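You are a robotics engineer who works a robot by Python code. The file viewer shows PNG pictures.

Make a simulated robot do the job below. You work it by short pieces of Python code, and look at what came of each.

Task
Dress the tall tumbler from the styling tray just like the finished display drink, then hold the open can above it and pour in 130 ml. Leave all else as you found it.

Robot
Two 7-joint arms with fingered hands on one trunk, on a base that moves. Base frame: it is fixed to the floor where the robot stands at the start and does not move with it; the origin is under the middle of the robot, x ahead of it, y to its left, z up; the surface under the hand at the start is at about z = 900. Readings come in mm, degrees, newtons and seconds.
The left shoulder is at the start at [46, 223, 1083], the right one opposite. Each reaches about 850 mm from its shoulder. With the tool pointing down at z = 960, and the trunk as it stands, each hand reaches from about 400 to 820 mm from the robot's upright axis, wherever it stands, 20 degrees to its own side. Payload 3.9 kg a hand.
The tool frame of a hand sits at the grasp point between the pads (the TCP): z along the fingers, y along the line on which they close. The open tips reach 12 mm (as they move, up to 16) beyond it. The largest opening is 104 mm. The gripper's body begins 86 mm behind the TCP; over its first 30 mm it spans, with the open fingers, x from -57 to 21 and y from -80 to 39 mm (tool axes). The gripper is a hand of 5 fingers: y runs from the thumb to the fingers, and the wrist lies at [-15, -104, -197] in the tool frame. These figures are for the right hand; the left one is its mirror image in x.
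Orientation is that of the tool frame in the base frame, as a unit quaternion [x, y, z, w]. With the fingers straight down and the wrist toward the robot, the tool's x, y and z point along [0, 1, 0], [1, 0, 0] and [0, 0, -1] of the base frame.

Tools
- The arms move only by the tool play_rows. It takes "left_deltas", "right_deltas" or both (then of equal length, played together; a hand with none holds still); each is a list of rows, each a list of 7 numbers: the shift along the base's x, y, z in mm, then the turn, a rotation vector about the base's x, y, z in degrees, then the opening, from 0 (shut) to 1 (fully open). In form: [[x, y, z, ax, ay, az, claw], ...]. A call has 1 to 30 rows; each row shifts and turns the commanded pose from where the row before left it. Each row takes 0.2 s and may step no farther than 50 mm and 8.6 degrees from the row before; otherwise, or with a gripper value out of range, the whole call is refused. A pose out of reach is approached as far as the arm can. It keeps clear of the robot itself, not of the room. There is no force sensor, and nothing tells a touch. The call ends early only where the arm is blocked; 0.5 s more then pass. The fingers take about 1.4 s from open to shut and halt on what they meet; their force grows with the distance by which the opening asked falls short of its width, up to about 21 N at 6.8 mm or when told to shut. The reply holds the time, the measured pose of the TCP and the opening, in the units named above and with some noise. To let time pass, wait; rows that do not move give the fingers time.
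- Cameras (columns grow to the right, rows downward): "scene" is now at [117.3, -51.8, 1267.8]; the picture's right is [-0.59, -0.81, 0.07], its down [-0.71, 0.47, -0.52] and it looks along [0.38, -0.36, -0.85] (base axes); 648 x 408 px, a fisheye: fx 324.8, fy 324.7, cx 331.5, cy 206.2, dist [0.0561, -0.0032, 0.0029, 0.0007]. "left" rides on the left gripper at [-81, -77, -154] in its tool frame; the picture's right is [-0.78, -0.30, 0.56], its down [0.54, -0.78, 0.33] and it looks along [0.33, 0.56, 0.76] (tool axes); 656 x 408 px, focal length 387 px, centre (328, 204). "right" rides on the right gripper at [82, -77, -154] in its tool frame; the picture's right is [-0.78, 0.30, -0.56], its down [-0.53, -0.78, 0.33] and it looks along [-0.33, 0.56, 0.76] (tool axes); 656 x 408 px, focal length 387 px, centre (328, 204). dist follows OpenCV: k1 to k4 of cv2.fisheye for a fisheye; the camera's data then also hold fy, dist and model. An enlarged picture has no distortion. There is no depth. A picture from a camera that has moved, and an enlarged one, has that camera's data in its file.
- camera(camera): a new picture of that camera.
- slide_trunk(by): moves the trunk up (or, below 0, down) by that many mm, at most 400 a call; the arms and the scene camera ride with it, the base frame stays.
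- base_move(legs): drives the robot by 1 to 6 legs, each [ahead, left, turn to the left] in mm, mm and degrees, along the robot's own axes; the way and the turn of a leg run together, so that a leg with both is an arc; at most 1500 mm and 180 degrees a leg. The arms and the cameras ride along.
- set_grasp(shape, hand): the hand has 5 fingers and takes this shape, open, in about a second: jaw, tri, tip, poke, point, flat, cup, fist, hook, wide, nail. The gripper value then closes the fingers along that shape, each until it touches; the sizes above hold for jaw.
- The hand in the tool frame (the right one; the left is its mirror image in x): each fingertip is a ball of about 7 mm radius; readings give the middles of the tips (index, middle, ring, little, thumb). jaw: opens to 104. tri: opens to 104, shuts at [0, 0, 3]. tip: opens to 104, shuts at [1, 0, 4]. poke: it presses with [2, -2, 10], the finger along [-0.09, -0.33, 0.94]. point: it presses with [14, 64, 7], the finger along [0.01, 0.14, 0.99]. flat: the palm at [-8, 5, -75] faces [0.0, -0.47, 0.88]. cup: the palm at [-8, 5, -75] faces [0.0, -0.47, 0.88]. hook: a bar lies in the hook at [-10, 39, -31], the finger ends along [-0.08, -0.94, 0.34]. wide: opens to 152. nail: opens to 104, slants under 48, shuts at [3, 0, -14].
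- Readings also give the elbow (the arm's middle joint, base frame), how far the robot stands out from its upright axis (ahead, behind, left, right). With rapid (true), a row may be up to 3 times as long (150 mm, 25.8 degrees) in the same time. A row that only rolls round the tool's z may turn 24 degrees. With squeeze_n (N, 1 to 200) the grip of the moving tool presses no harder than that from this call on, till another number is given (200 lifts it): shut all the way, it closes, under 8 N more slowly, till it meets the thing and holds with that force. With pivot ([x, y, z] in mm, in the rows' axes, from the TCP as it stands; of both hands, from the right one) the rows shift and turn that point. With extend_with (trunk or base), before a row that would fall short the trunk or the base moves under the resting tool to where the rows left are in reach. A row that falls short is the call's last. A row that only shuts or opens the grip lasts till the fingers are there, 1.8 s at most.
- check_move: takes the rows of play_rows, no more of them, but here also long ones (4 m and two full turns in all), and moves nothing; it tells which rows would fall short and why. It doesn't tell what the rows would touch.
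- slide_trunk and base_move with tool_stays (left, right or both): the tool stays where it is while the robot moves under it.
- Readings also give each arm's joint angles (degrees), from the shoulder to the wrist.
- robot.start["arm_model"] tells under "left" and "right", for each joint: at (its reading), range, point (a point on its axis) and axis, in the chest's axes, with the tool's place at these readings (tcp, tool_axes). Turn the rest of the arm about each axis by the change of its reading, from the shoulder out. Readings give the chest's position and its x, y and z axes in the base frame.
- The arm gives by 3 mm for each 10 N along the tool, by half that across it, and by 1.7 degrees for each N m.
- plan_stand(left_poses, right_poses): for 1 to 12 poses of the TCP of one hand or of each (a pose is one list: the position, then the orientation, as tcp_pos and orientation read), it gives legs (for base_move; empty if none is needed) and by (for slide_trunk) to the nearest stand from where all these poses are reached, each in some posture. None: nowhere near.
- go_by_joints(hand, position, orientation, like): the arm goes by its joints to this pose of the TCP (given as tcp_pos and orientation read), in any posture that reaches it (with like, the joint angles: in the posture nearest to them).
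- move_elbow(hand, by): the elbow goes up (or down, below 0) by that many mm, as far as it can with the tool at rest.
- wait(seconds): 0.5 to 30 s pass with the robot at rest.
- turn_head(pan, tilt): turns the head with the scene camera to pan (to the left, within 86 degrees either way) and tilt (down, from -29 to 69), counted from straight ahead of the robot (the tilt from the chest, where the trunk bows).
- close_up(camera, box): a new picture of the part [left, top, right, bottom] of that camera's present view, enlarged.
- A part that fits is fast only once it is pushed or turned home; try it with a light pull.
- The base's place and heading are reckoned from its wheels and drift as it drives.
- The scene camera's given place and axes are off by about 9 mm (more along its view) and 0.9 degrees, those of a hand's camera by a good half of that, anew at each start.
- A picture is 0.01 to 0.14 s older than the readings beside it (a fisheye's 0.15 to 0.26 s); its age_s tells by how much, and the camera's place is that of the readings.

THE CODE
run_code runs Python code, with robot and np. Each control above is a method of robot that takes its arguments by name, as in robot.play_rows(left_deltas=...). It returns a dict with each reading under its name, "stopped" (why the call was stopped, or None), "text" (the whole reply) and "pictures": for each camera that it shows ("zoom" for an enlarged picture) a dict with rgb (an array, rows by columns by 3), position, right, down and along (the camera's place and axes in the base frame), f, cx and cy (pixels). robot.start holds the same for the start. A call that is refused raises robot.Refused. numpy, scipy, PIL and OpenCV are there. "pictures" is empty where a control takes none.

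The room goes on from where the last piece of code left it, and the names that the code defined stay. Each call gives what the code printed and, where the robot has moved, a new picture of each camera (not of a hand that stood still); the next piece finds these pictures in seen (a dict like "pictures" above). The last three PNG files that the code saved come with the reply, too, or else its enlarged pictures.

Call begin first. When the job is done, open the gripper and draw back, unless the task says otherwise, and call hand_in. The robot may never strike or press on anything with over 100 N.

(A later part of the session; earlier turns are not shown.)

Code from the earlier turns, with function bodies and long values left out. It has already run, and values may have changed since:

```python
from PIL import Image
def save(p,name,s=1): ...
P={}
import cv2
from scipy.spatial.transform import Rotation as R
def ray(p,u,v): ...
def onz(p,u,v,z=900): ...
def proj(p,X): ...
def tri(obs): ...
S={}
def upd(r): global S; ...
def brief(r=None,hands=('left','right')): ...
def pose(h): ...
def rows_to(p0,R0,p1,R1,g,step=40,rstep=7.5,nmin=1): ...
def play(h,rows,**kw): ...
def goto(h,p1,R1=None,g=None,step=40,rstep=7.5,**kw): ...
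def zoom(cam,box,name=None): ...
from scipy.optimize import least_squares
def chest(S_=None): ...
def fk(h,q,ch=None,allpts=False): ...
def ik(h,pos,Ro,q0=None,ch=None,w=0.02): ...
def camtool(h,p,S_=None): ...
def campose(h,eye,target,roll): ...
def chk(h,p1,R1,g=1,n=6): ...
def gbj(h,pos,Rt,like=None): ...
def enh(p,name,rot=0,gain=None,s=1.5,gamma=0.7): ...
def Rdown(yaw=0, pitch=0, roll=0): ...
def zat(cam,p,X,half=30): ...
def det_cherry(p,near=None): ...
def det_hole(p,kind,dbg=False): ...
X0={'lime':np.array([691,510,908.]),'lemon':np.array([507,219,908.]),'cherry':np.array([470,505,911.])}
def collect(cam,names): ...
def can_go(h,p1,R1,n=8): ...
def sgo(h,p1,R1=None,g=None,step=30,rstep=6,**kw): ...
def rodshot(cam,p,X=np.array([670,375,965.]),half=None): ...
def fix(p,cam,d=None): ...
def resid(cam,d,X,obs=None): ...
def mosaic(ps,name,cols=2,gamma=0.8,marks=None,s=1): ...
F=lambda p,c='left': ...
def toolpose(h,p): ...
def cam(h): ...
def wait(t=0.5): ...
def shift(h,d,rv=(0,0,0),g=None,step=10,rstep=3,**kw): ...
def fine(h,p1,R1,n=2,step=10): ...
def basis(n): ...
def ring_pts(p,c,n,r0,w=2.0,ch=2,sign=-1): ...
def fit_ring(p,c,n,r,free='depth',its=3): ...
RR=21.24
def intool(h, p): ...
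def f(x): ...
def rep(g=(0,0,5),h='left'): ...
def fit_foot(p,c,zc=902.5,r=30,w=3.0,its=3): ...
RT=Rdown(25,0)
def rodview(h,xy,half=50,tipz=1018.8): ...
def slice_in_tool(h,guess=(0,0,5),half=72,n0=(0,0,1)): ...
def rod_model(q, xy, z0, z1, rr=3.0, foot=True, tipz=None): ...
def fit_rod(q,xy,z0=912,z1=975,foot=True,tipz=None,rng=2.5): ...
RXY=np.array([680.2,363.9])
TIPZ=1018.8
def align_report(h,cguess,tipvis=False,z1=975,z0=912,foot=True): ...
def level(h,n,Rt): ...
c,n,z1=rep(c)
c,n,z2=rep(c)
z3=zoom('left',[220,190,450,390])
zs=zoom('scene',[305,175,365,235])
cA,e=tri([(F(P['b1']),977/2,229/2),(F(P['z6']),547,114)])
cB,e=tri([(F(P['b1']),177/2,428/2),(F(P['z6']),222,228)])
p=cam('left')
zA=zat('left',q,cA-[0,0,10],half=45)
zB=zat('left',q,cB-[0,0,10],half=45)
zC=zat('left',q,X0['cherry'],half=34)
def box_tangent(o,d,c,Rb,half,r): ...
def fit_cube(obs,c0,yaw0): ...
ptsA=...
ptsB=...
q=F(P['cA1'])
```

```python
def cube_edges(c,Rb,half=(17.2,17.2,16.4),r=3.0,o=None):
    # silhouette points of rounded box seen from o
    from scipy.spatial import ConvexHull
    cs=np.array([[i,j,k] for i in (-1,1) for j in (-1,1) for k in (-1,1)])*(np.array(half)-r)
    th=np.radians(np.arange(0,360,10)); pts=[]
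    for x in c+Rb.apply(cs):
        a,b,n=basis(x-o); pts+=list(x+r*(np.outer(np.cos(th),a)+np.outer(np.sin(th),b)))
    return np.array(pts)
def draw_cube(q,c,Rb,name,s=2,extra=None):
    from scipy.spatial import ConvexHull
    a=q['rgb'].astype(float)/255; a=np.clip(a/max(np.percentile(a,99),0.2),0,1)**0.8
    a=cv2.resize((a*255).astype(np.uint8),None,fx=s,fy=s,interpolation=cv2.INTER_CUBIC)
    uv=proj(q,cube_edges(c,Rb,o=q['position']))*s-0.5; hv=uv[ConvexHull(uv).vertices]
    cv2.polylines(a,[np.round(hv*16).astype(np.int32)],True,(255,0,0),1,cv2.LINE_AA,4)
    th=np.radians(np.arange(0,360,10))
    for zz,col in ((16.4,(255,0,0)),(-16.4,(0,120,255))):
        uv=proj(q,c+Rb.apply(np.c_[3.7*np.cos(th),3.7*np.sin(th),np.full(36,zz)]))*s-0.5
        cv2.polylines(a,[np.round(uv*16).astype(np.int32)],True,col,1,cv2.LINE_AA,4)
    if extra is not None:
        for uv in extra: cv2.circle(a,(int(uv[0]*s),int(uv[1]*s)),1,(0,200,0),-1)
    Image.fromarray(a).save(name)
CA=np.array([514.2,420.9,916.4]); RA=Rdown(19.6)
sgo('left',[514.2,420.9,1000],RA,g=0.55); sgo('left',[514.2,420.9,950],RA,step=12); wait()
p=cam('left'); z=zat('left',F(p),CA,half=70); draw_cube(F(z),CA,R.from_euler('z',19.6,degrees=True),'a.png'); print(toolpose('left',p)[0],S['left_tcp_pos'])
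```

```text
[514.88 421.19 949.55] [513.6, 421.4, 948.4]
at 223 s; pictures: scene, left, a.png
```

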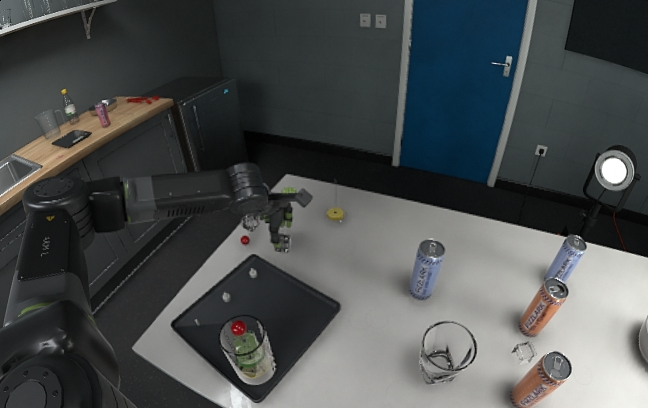

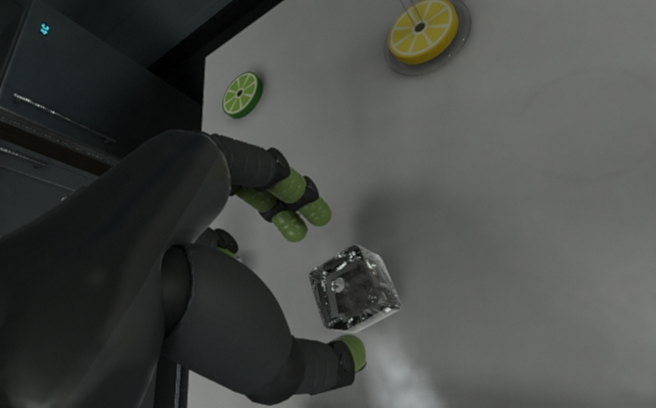

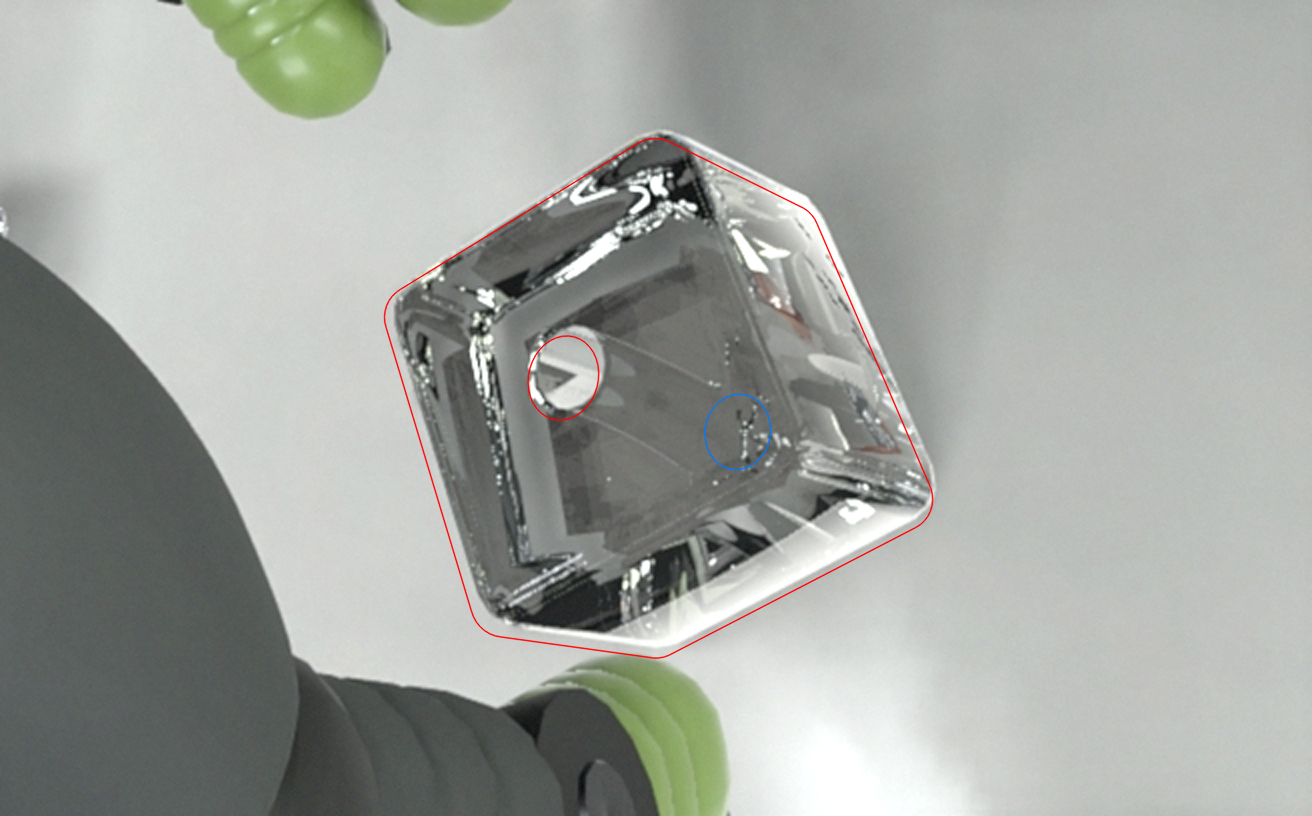

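```python
BOX=[215,195,456,345]
shift('left',[0.5,0,-24],step=6); wait()
k0=zoom('left',BOX); t0,Rt0=toolpose('left',k0); print(t0,S['left_tcp_pos'])
play('left',[[0,0,0,0,0,0,0.40]]); play('left',[[0,0,0,0,0,0,0.0]],squeeze_n=6); wait()
print(S['left_grip_width'],S['left_fingertips'])
shift('left',[0,0,30],step=6); wait()
k1=zoom('left',BOX); print(S['left_grip_width'],S['left_fingertips'])
ct=Rt0.inv().apply(CA-t0); Rb=Rt0.inv()*R.from_euler('z',19.6,degrees=True); print(ct)
draw_cube(intool('left',k0),ct,Rb,'a.png'); draw_cube(intool('left',k1),ct,Rb,'b.png')
```

```text
[515.03 422.19 926.5 ] [514.8, 423.1, 925.4]
30.8 [[-8.9, 21.9, 4.9], [7.3, 21.5, 3.9], [24.5, -6.0, -64.2], [36.5, -7.5, -69.1], [-0.3, -23.8, 3.2]]
30.8 [[-8.9, 21.9, 4.9], [7.3, 21.5, 3.9], [25.4, -5.0, -65.2], [37.0, -6.8, -71.2], [-0.3, -23.8, 3.2]]
[-0.89 -1.15 10.11]
at 230 s; pictures: scene, left, a.png, b.png
```

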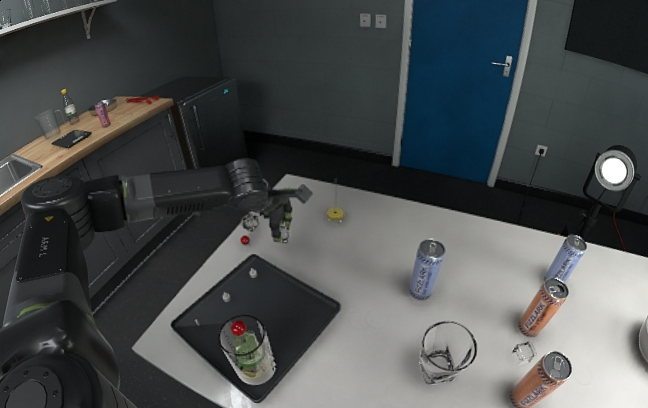

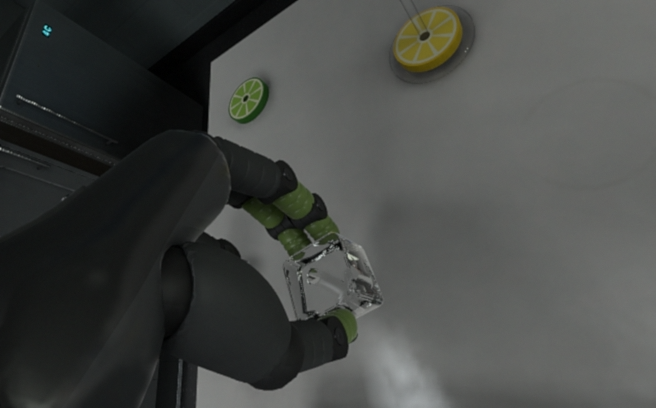

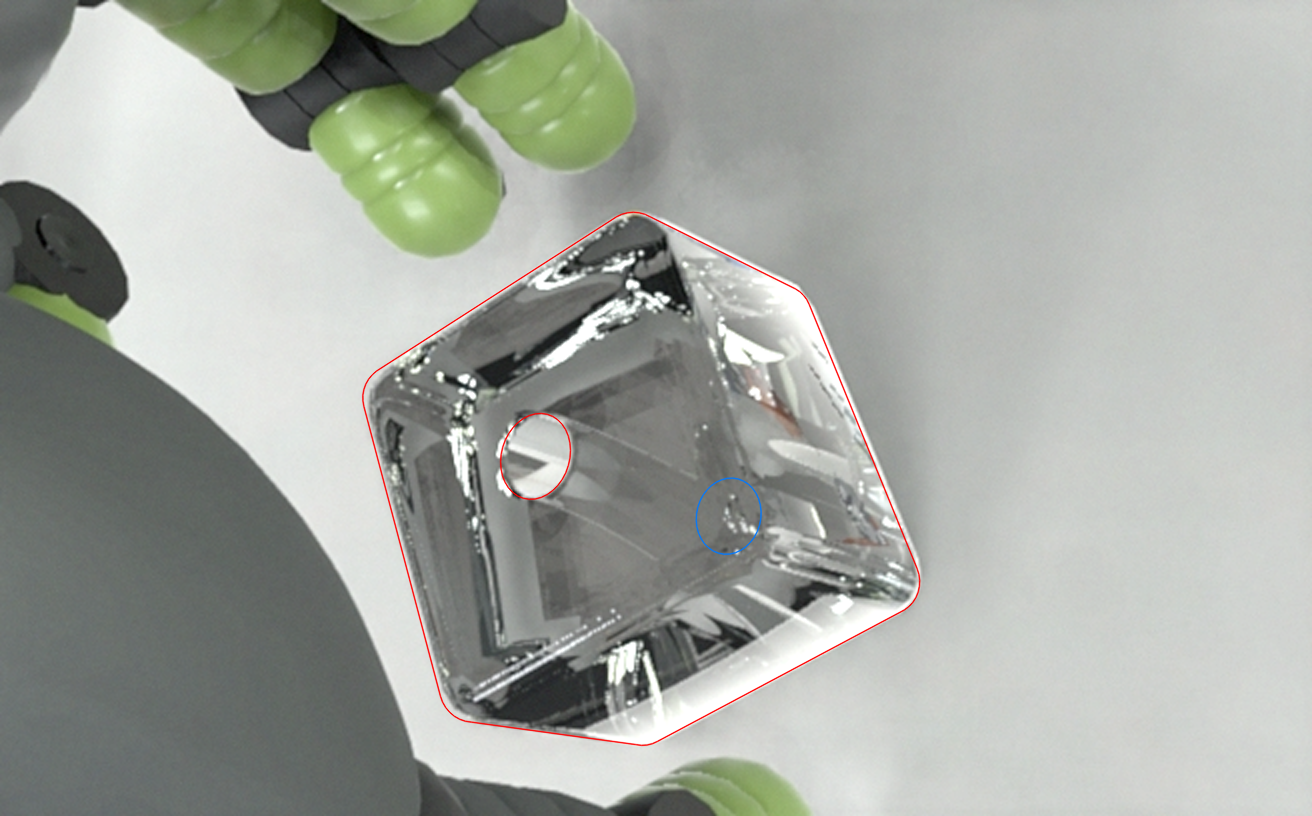

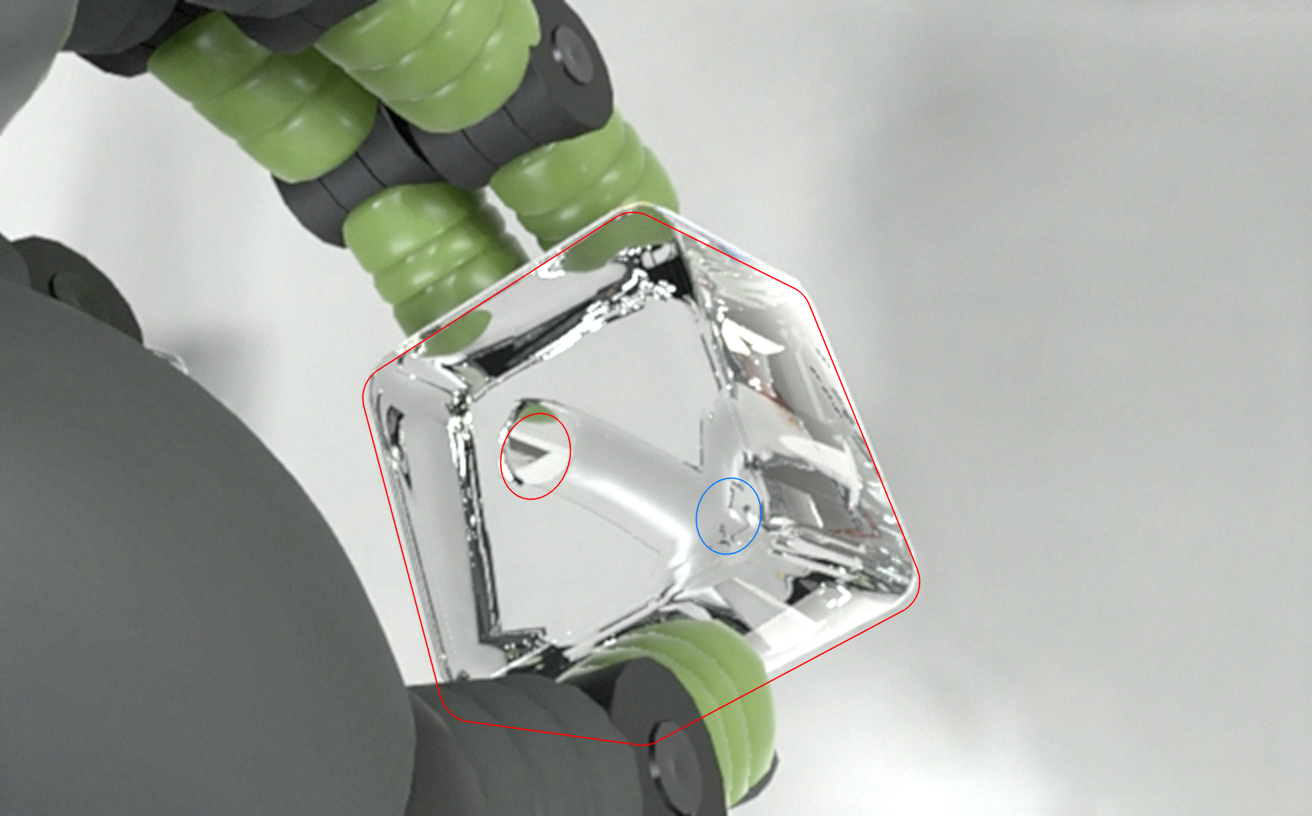

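```python
def fit_cube6(q,pts,hole,c0,Rb0,half,r=3.0,zs=0.4,rs=1.0):
    rays=[ray(q,u,v) for u,v in pts]; oh,dh=ray(q,*hole)
    def un(x): return c0+x[:3],R.from_rotvec(x[3:6],degrees=True)*Rb0
    def f(x):
        c,Rb=un(x); ht=c+Rb.apply([0,0,half[2]])-oh
        return np.r_[np.array([box_tangent(o,d,c,Rb,half,r) for o,d in rays])/0.2,(ht-dh*(ht@dh))/0.15,x[2]/zs,x[3:5]/rs]
    s=least_squares(f,np.zeros(6)+1e-3,diff_step=None,x_scale=1.0); c,Rb=un(s.x); return c,Rb,s.x,np.abs(s.fun[:len(pts)]).max()*0.2
p0=np.array([(385,367),(500,288),(620,211),(645,209),(720,245),(800,285),(818,315),(868,440),(917,565),(905,604),(780,672),(660,738),(630,739),(470,716),(446,695),(408,545),(371,400)])/2
p1=np.array([(380,358),(500,281),(620,207),(645,202),(680,214),(795,277),(815,310),(865,440),(912,560),(917,585),(900,602),(790,662),(368,390),(405,520),(445,670)])/2
for half in ((17,17,16),(17,17,16.5),(17,17,17)):
    c_,R_,x,e=fit_cube6(intool('left',k0),p0,(535/2,455/2),ct-[0,0,half[2]-16.4],Rb,half,zs=0.8,rs=0.3); print(half,c_,x,e)
HALF=(17,17,16.5)
c0_,R0_,x,e=fit_cube6(intool('left',k0),p0,(535/2,455/2),ct,Rb,HALF,zs=0.8,rs=0.3)
c1_,R1_,x,e=fit_cube6(intool('left',k1),p1,(540/2,443/2),c0_,R0_,HALF,zs=0.4,rs=1.5); print(c1_,x,e)
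HB=c1_+R1_.apply([0,0,-16.5]); NB=R1_.apply([0,0,-1]); print('hole bottom in tool',HB,NB.round(3).tolist())
sgo('left',[540,410,1105],RA,step=15)
tgt=np.array([RXY[0],RXY[1],TIPZ+3+50])-RT.apply(HB)
sgo('left',tgt,RT,step=15,rstep=2); wait()
k2=zoom('left',BOX); draw_cube(intool('left',k2),c1_,R1_,'a.png')
def align2(h,HB,NB,z0=925,z1=1000,tipvis=False,ring=True,ringz=912):
    p=cam(h); zf=zat(h,F(p,h),np.array([RXY[0],RXY[1],(ringz+1000)/2]),half=58); q=F(zf,h); t,Rt=toolpose(h,zf); hb=t+Rt.apply(HB)
    xy,sc,uv=fit_rod(q,RXY,z0=z0,z1=z1,tipz=TIPZ if tipvis else None,foot=False)
    msg='rod %s (score %.2f) off %s'%(xy,sc,xy-hb[:2]); cr=None
    if ring:
        cr,nr,_,e,k=fit_ring(q,[RXY[0],RXY[1],ringz],[0,0,1],RR,'depth',its=4); msg+=' | ring %s e %.3f off %s'%(cr,e,cr[:2]-hb[:2])
    print(msg,'| gap %.1f'%(hb[2]-TIPZ-3),'tilt',np.degrees(Rt.apply(-np.array(NB))[:2]))
    return dict(xy=xy,hb=hb,cr=cr,z=zf,uv=uv,Rt=Rt,q=q,gap=hb[2]-TIPZ-3)
A=align2('left',HB,NB,z0=975,z1=1012,tipvis=True); mosaic([A['z']],'b.png',marks=[A['uv'][::2]],s=2)
```

```text
(17, 17, 16) [-2.01 -1.54  8.7 ] [-1.12 -0.38 -1.81  0.13 -0.44  0.03] 0.24470551075494562
(17, 17, 16.5) [-1.65 -1.21  9.59] [-0.75 -0.05 -0.42 -0.02 -0.25  0.03] 0.34804090282357647
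(17, 17, 17) [-1.3  -0.9  10.44] [-0.41  0.26  0.93 -0.17 -0.05 -0.01] 0.453463857753138
[-1.83 -0.45  9.63] [-0.19  0.75  0.02 -0.32  1.73  0.53] 0.38145204462895066
hole bottom in tool [-1.33 -0.26 26.12] [0.03, 0.012, 0.999]
rod [680.05 363.7 ] (score 2.50) off [-0.8   0.58] | ring [680.21 363.89 911.76] e 0.023 off [-0.65  0.78] | gap 47.3 tilt [-0.11 -2.35]
at 236 s; pictures: scene, left, a.png, b.png
```

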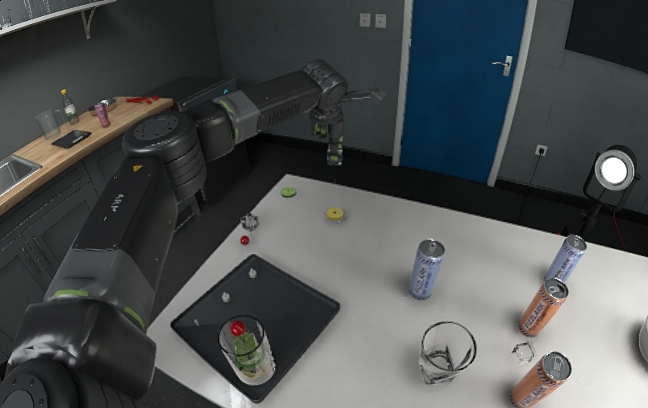

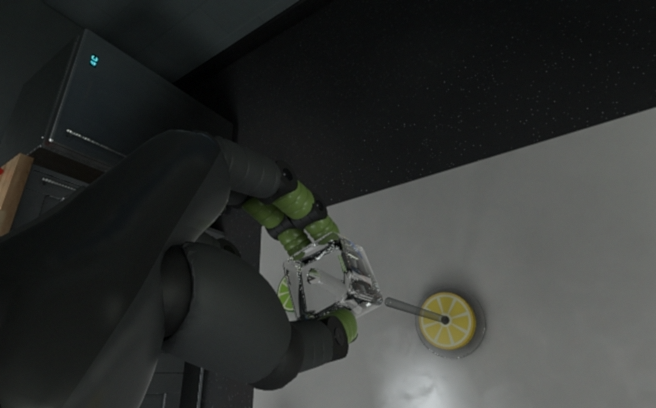

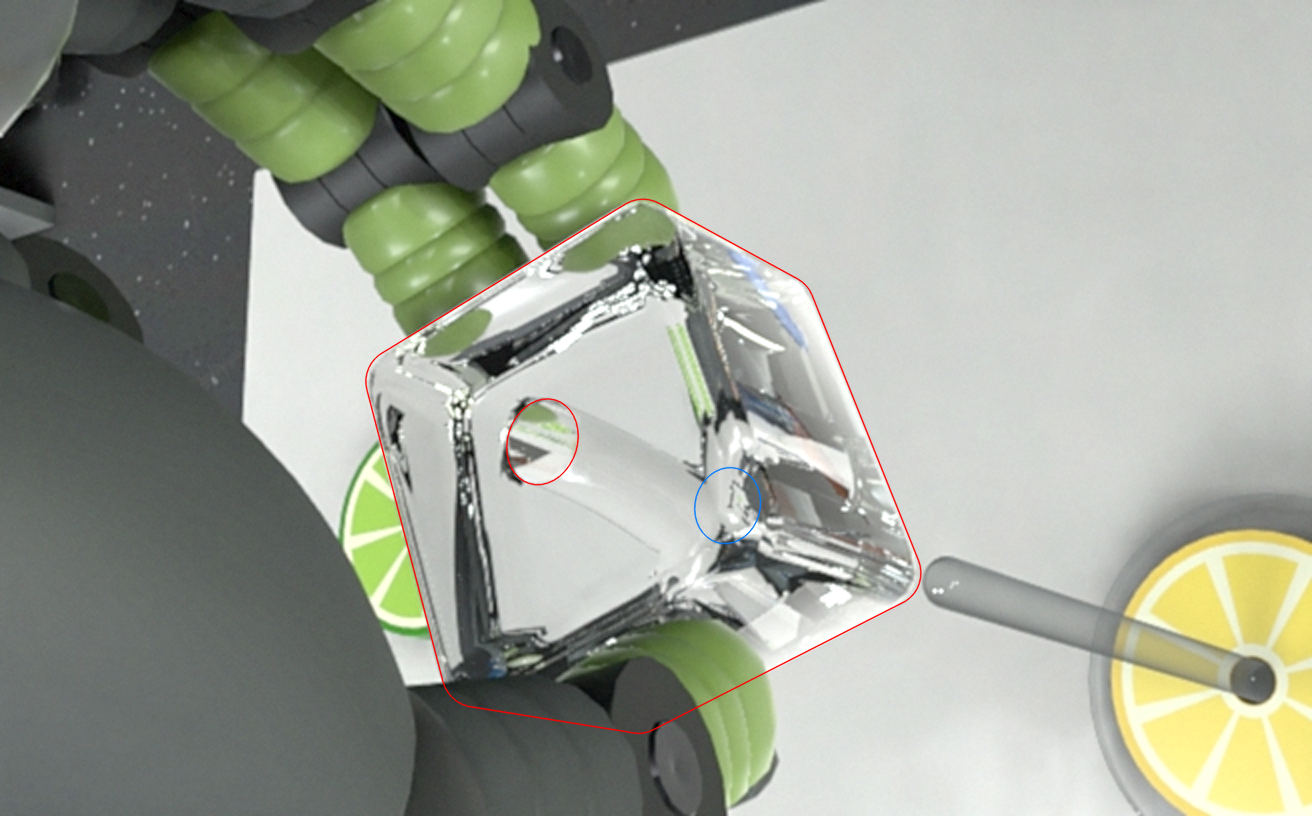

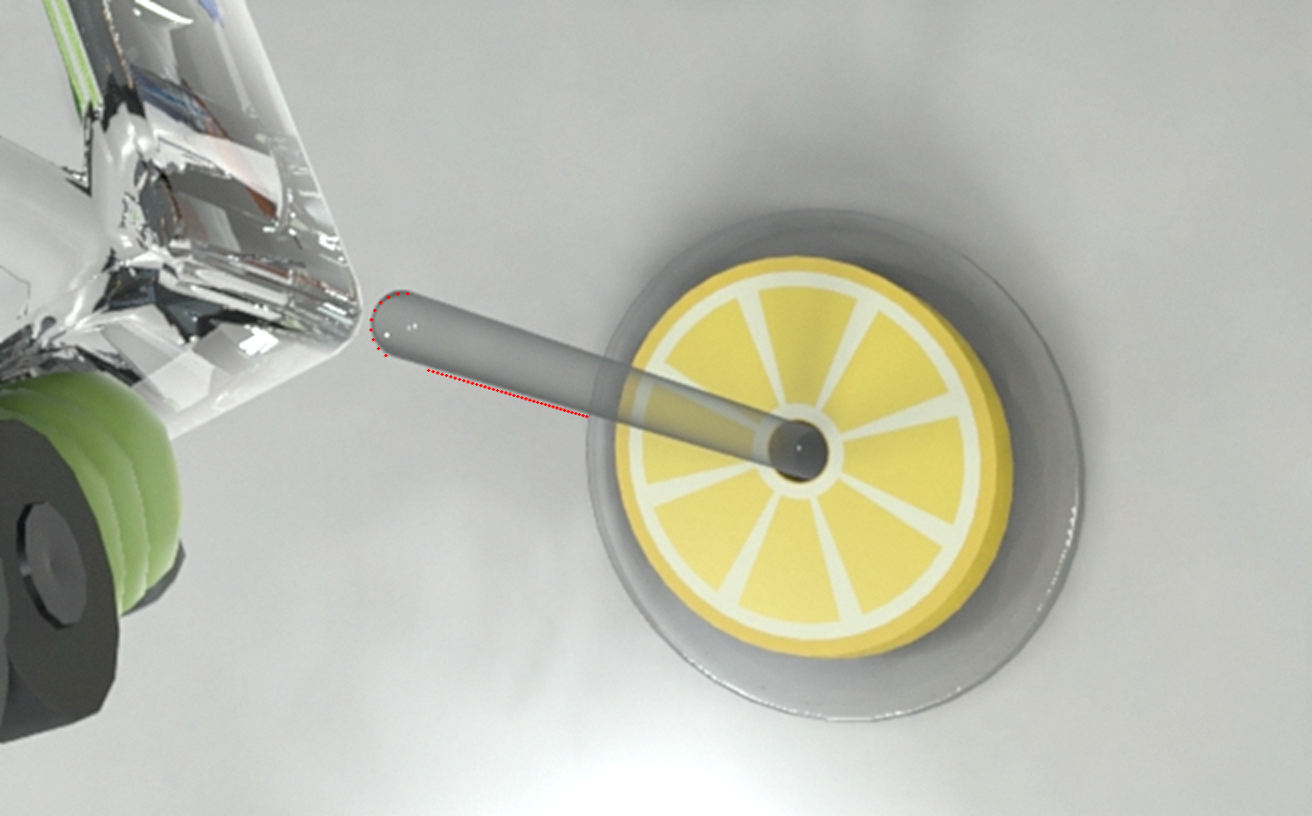

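```python
DR=A['xy']-A['cr'][:2]
off=A['xy']-A['hb'][:2]
shift('left',[off[0],off[1],-(A['gap']-12)],step=6); wait()
A=align2('left',HB,NB,z0=925,z1=960)
zs=zoom('scene',[308,155,362,209]); mosaic([zs],'a.png',s=2,gamma=0.7); P['zs']=zs
```

```text
rod [680.15 361.5 ] (score 2.50) off [ 1.1  -4.81] | ring [681.26 364.87 910.83] e 0.020 off [ 2.21 -1.43] | gap 13.5 tilt [-0.09 -2.41]
at 239 s; pictures: scene, left, a.png
```

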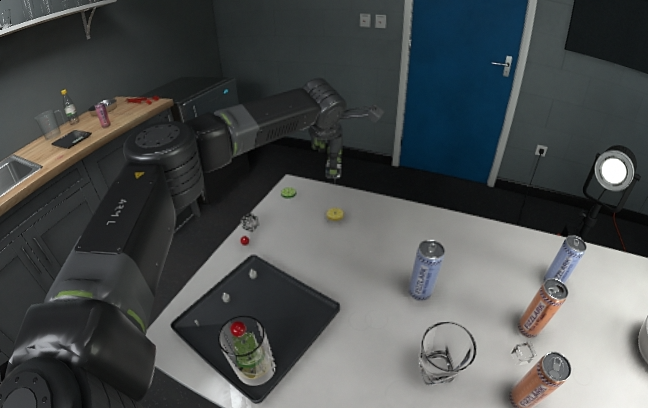

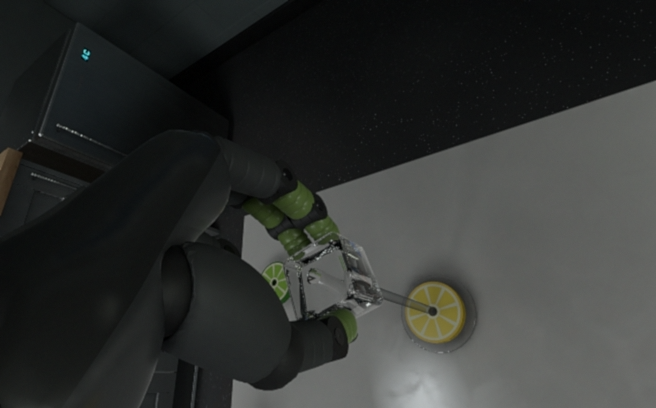

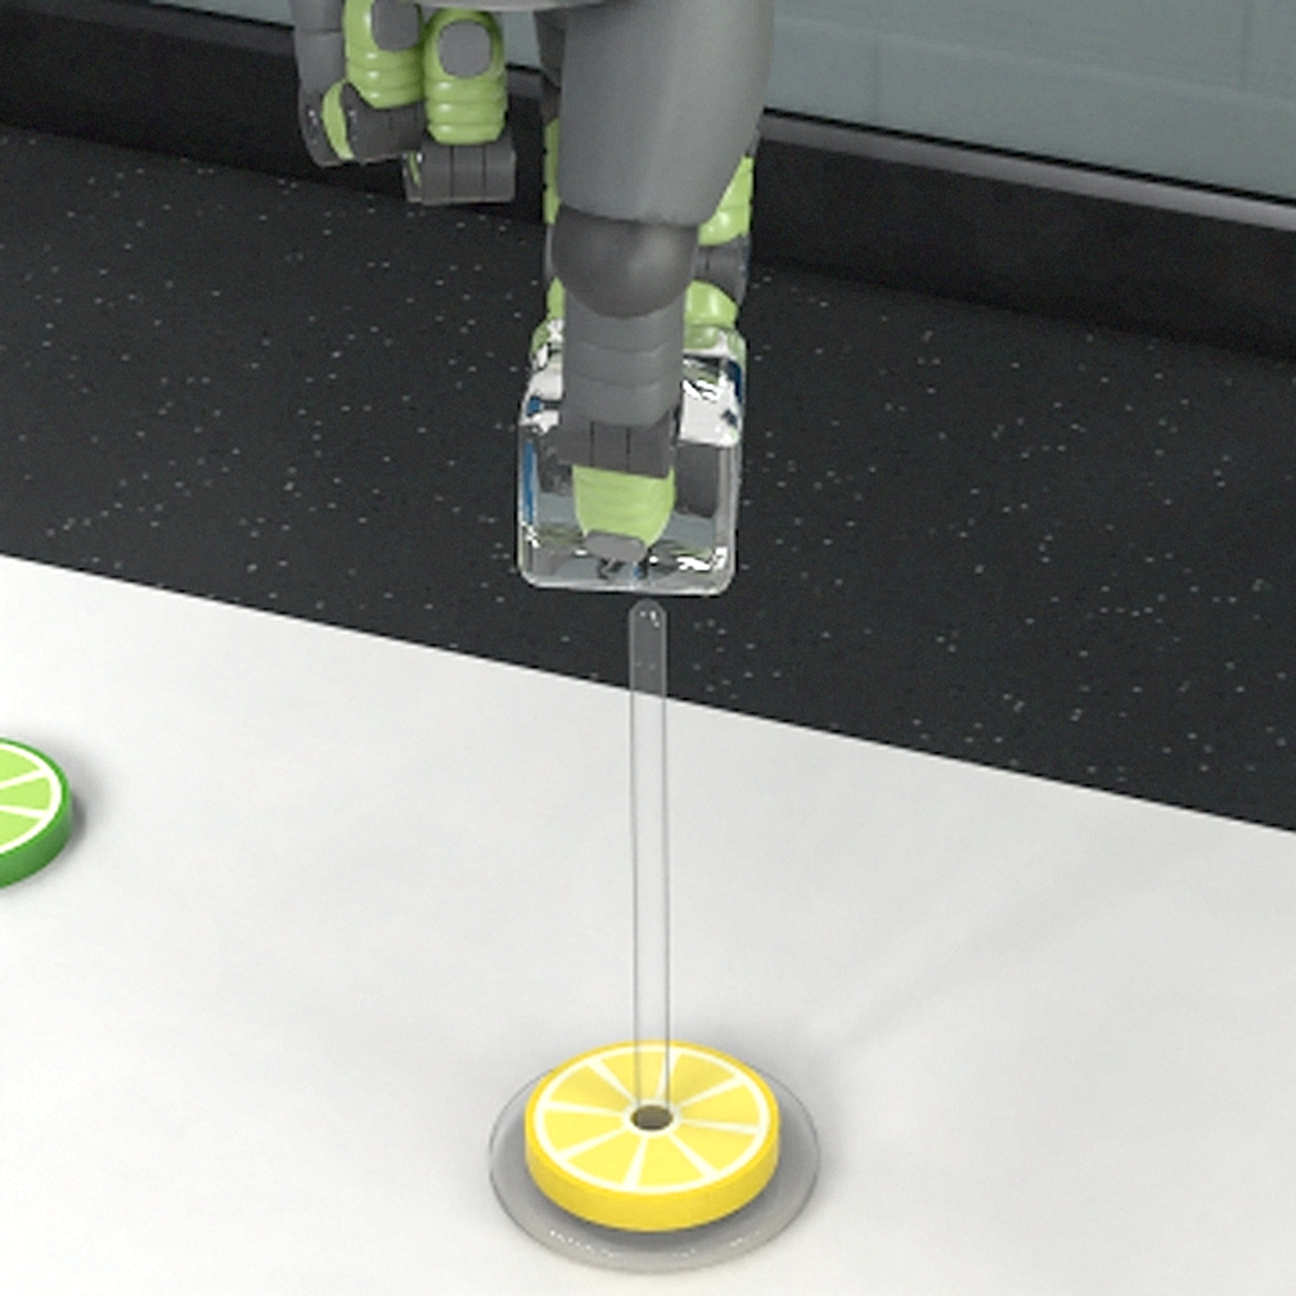

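```python
def servo(h,HB,NB,gapT,tol=0.45,n=5,ringz=912,lev=0.0):
    for i in range(n):
        A=align2(h,HB,NB,z0=ringz+10,z1=ringz+45,ringz=ringz)
        off=A['cr'][:2]+DR-A['hb'][:2]; dz=gapT-A['gap']
        if np.linalg.norm(off)<tol and abs(dz)<1.6 and not (lev and i==0): break
        rv=np.zeros(3)
        if lev and i==0:
            u=A['Rt'].apply(-np.array(NB)); rv=lev*np.degrees([u[1],-u[0],0]); off=off-np.cross(np.radians(rv),A['Rt'].apply(HB))[:2]
        shift(h,[0.8*off[0],0.8*off[1],dz if abs(dz)>1.6 else 0],rv,step=3); wait()
    return A
A=servo('left',HB,NB,8,lev=0.8)
A=servo('left',HB,NB,3)
zs=zoom('scene',[308,155,362,209]); mosaic([zs],'a.png',s=2,gamma=0.7)
```

```text
rod [680.45 362.45] (score 2.50) off [ 1.4  -3.86] | ring [681.26 364.88 910.82] e 0.024 off [ 2.21 -1.43] | gap 13.5 tilt [-0.09 -2.41]
rod [680.2 361.1] (score 2.50) off [ 0.27 -0.74] | ring [680.96 363.07 911.84] e 0.022 off [1.02 1.23] | gap 8.9 tilt [ 0.18 -0.15]
rod [680.4  361.25] (score 2.50) off [-0.2  -2.07] | ring [681.28 363.99 911.56] e 0.022 off [0.69 0.67] | gap 8.5 tilt [ 0.21 -0.34]
rod [679.35 361.95] (score 2.50) off [-0.75 -2.08] | ring [680.25 364.6  911.78] e 0.020 off [0.15 0.57] | gap 8.4 tilt [ 0.13 -0.27]
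rod [679.35 362.05] (score 2.50) off [-0.75 -1.98] | ring [680.25 364.61 911.73] e 0.020 off [0.15 0.58] | gap 8.4 tilt [ 0.13 -0.27]
rod [679.6  361.45] (score 2.50) off [-1.42 -4.25] | ring [680.5  364.27 911.37] e 0.018 off [-0.52 -1.42] | gap 3.2 tilt [ 0.22 -0.25]
rod [680.  361.1] (score 2.50) off [-0.76 -2.58] | ring [680.84 363.48 911.23] e 0.025 off [ 0.07 -0.2 ] | gap 2.7 tilt [ 0.14 -0.21]
at 245 s; pictures: scene, left, a.png
```

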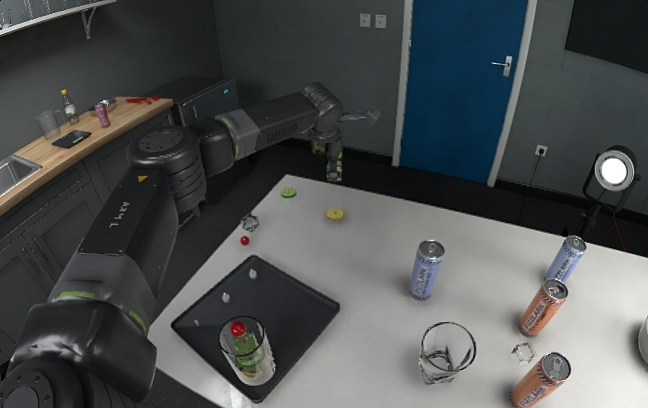

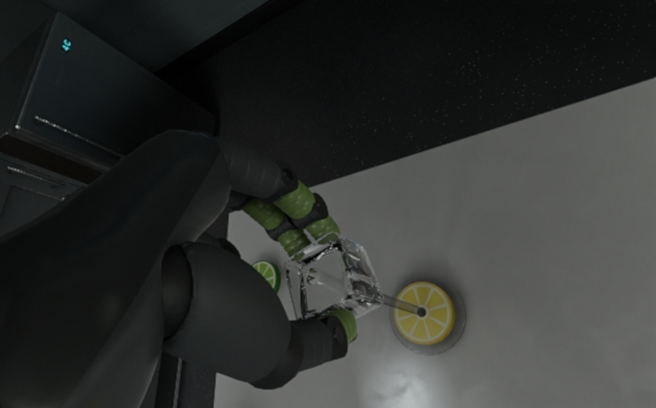

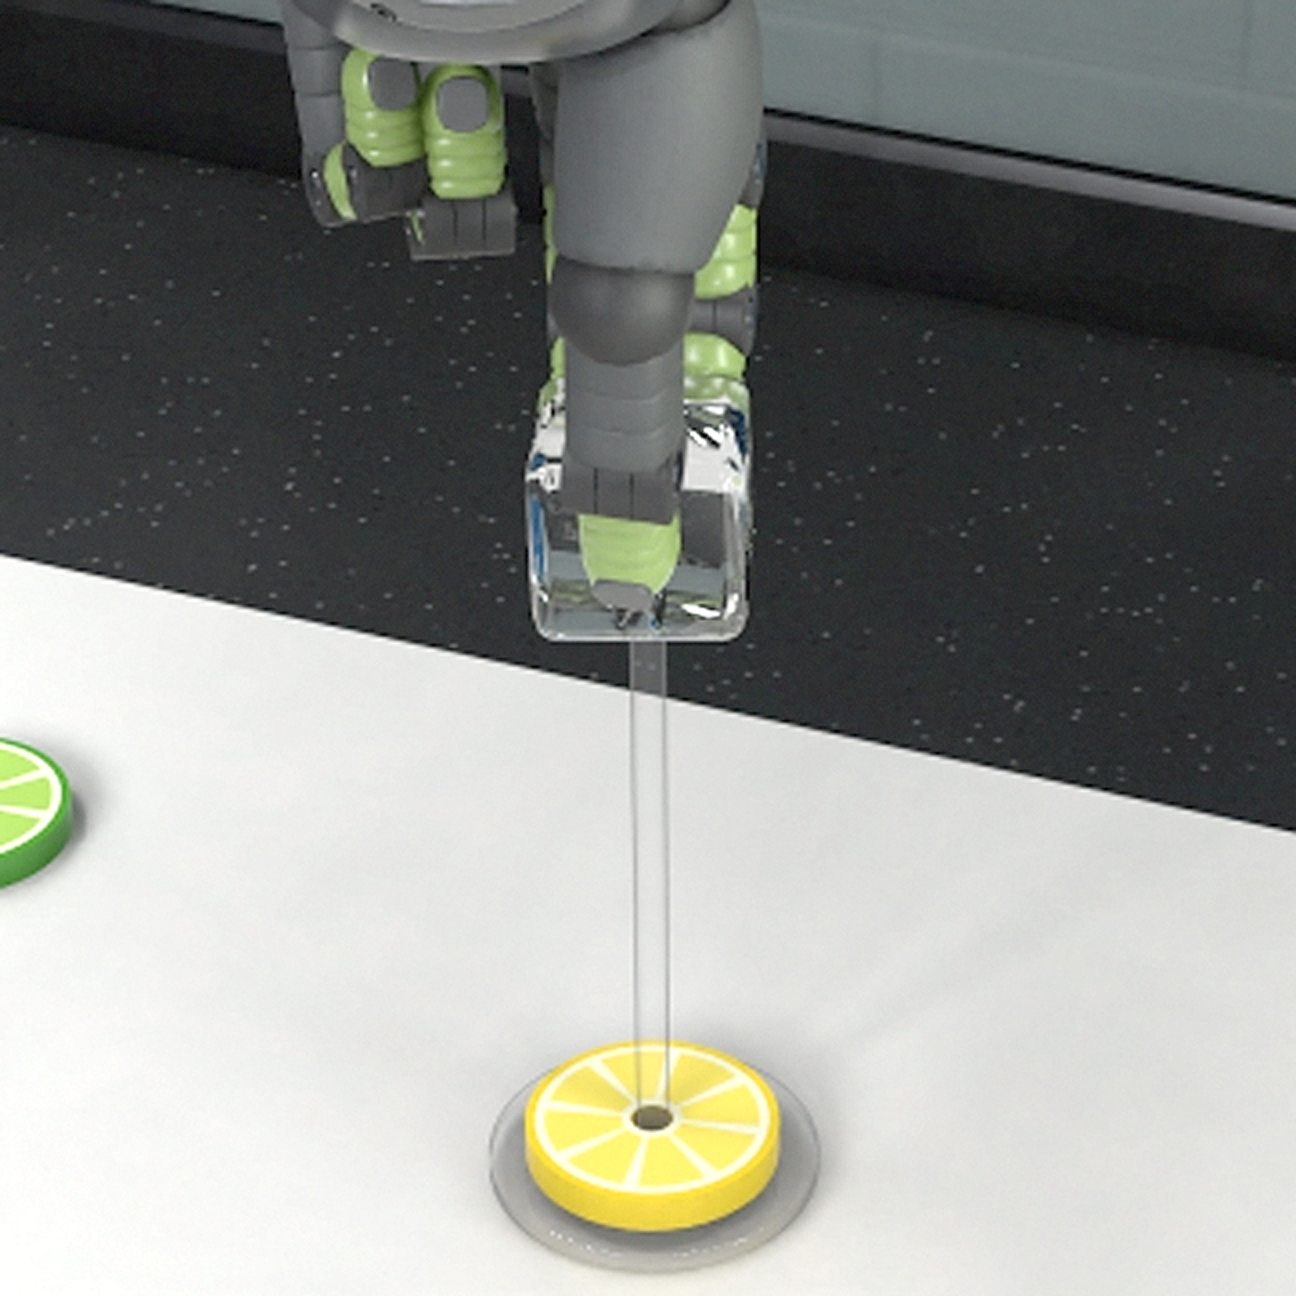

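```python
shift('left',[0,-0.4,-7],step=1.5); wait()
A=align2('left',HB,NB,z0=925,z1=955); k3=zoom('left',BOX); draw_cube(intool('left',k3),c1_,R1_,'b.png',s=1)
zs=zoom('scene',[308,155,362,209]); mosaic([zs],'a.png',gamma=0.7); print(S['left_tcp_pos'])
```

```text
rod [679.65 361.1 ] (score 2.50) off [-0.52 -3.1 ] | ring [680.89 364.82 911.02] e 0.019 off [0.72 0.61] | gap -4.8 tilt [ 0.08 -0.37]
[680.8, 366.3, 1043.2]
at 247 s; pictures: scene, left, b.png, a.png
```

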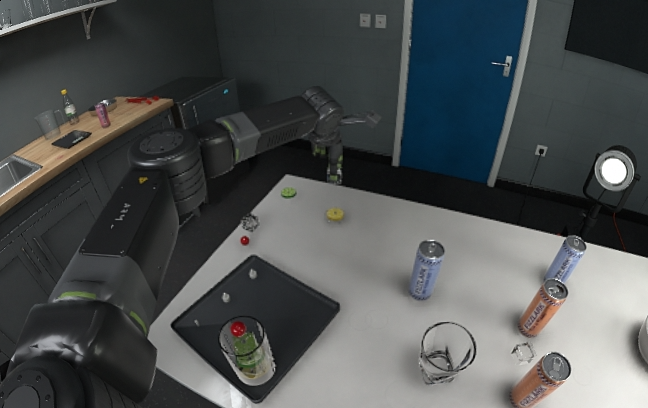

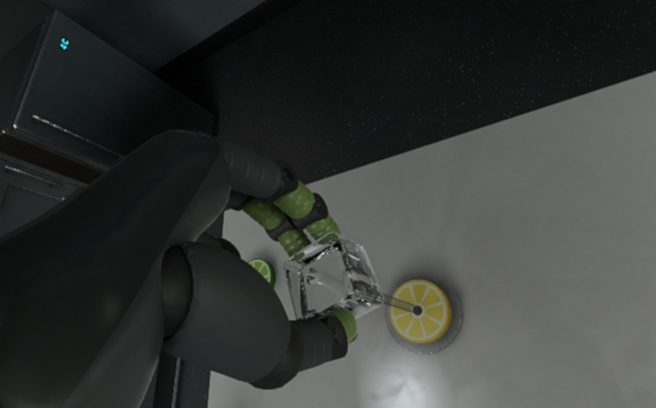

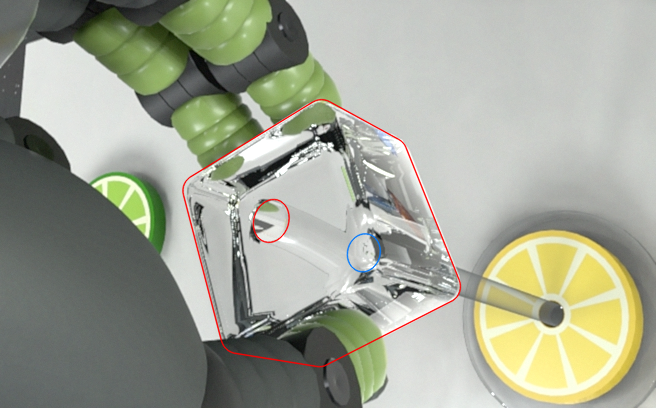

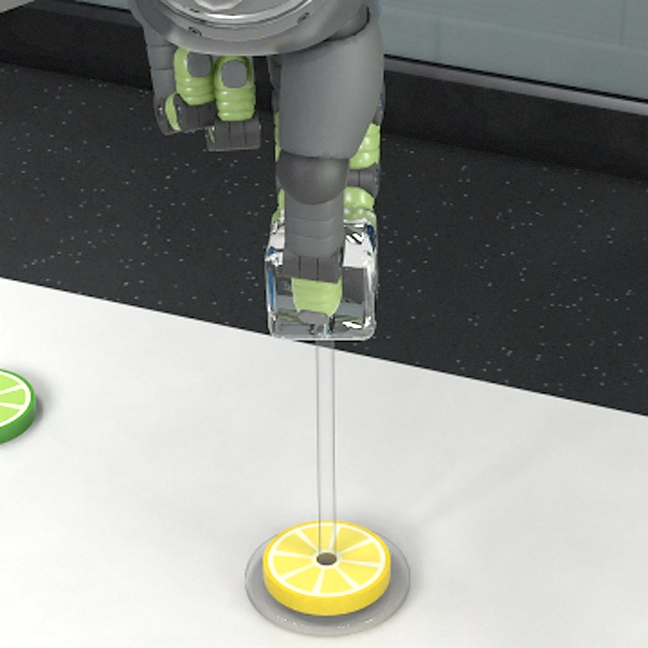

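```python
shift('left',[0.3,0.3,-15],step=2); wait(); k3=zoom('left',BOX); zs1=zoom('scene',[308,170,362,224]); print(S['left_tcp_pos'])
shift('left',[0,0,-25],step=2.5); wait(); k4=zoom('left',BOX); zs2=zoom('scene',[308,170,362,224]); print(S['left_tcp_pos'])
draw_cube(intool('left',k4),c1_,R1_,'b.png',s=1); mosaic([zs1,zs2],'a.png',gamma=0.7)
```

```text
[679.4, 365.2, 1027.3]
[679.1, 365.9, 1003.7]
at 252 s; pictures: scene, left, b.png, a.png
```

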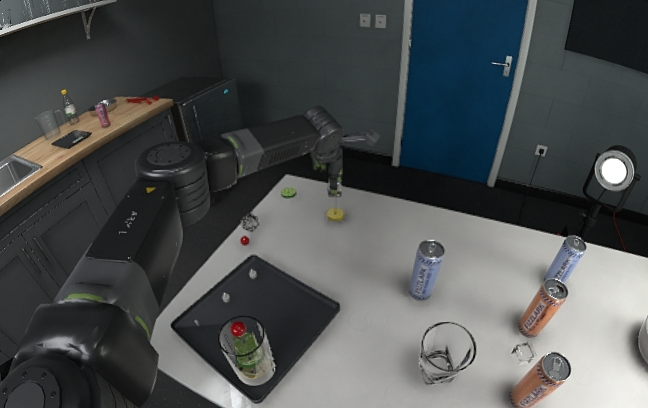

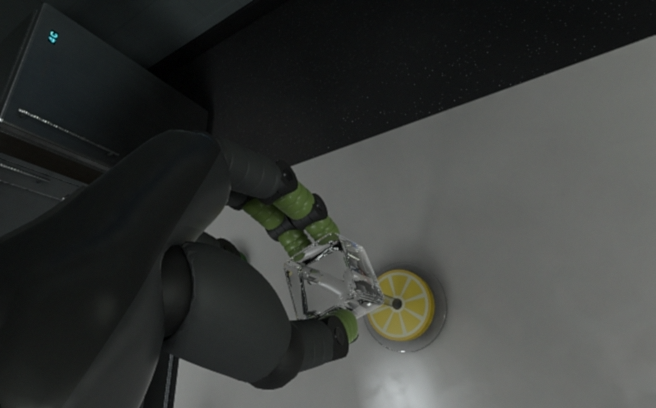

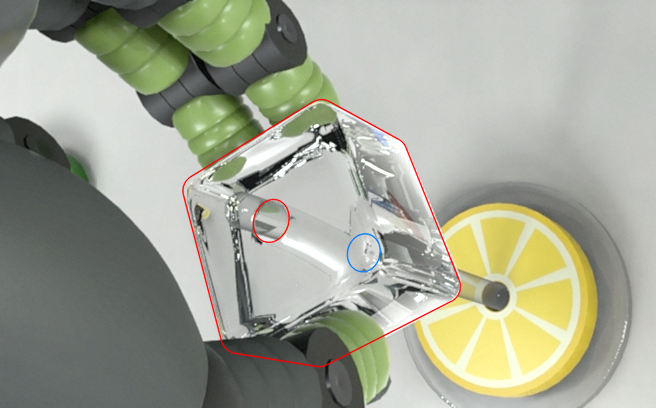

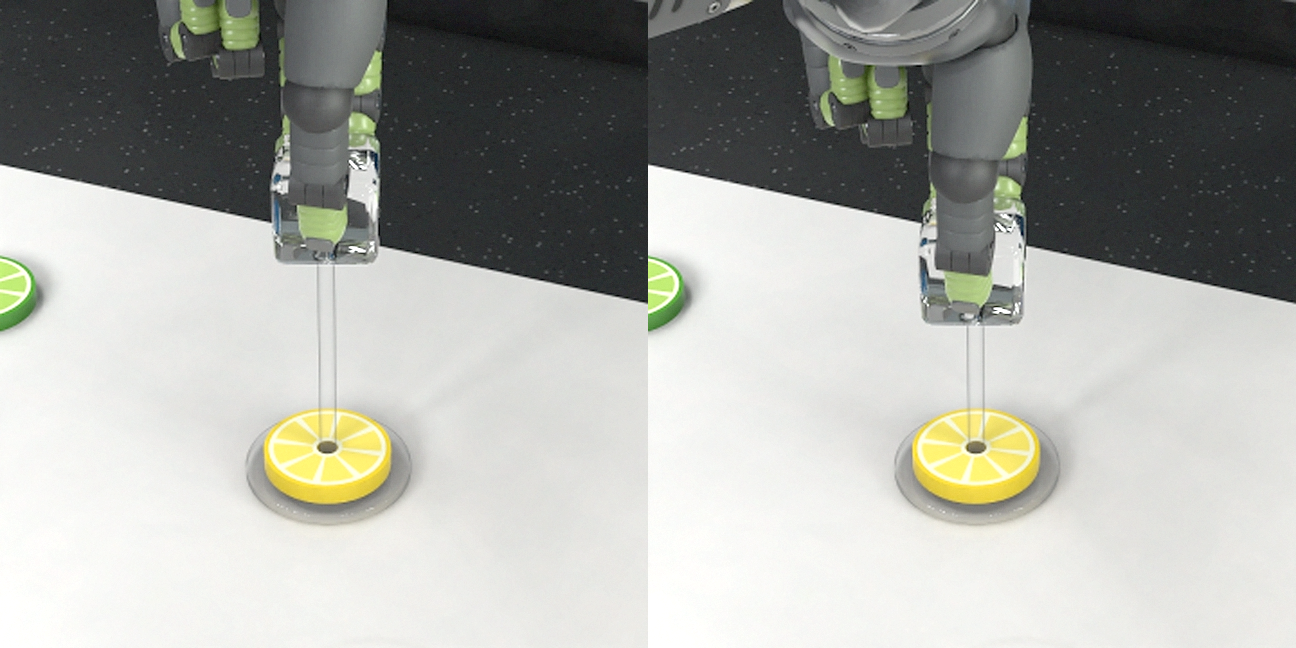

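```python
shift('left',[0,0,-43],step=3); wait(); print(S['left_tcp_pos'])
play('left',[[0,0,0,0,0,0,0.48]]); wait()
shift('left',[0,0,110],step=12); wait()
zs=zoom('scene',[308,170,362,224]); mosaic([zs],'a.png',gamma=0.7)
for yaw in (25,40,55):
    print(yaw,ik('left',np.array([711.7,538,910]),Rdown(yaw,1)))
    p0,R0=pose('left'); rv=(Rdown(yaw,1)*R0.inv()).as_rotvec(degrees=True)
    print(robot.check_move(left_deltas=[list(map(float,list(np.array([711.7,538,1070])-p0)+list(rv)+[0.56]))]+[[0,0,-40,0,0,0,0.56]]*4)['text'][:400])
```

```text
[679.5, 365.2, 960.8]
25 (array([ 76.02,  28.  , -80.4 ,   7.3 ,  80.59, -35.32,   7.06]), np.float64(27.30655248022129), np.float64(4.633402843328987))
left hand would fall short: row 1, 2, 3, 4, 5 (row 1: the arm is stretched; short by 51.0 mm and 1.0 degrees; the last pose is in reach with the trunk moved by -150.0 mm; with extend_with the robot looks for a place from which the rows are in reach)
left fingertips at the last pose, as now bent (base frame): [[744.0, 543.0, 907.0], [736.0, 558.0, 907.0], [693.0, 556.0, 965.0], [687.0, 566.0, 972.0
40 (array([ 76.52,  25.83, -84.49,   7.3 ,  68.37, -38.49,  32.67]), np.float64(27.48276951382956), np.float64(4.6702011693640815))
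left hand would fall short: row 1, 2, 3, 4, 5 (row 1: the arm is stretched; short by 52.0 mm and 5.0 degrees; the last pose is in reach with the trunk moved by -150.0 mm; with extend_with the robot looks for a place from which the rows are in reach)
left fingertips at the last pose, as now bent (base frame): [[741.0, 551.0, 907.0], [730.0, 564.0, 907.0], [688.0, 551.0, 965.0], [681.0, 559.0, 972.0
55 (array([ 76.98,  23.8 , -88.04,   7.3 ,  60.22, -44.34,  54.11]), np.float64(32.39773631133002), np.float64(5.7189341444713895))
left hand would fall short: row 1, 2, 3, 4, 5 (row 1: the arm is stretched; short by 60.0 mm and 11.0 degrees; the last pose is in reach with the trunk moved by -200.0 mm; with extend_with the robot looks for a place from which the rows are in reach)
left fingertips at the last pose, as now bent (base frame): [[736.0, 558.0, 907.0], [722.0, 568.0, 907.0], [686.0, 545.0, 965.0], [676.0, 550.0, 972.
at 261 s; pictures: scene, left, a.png
```

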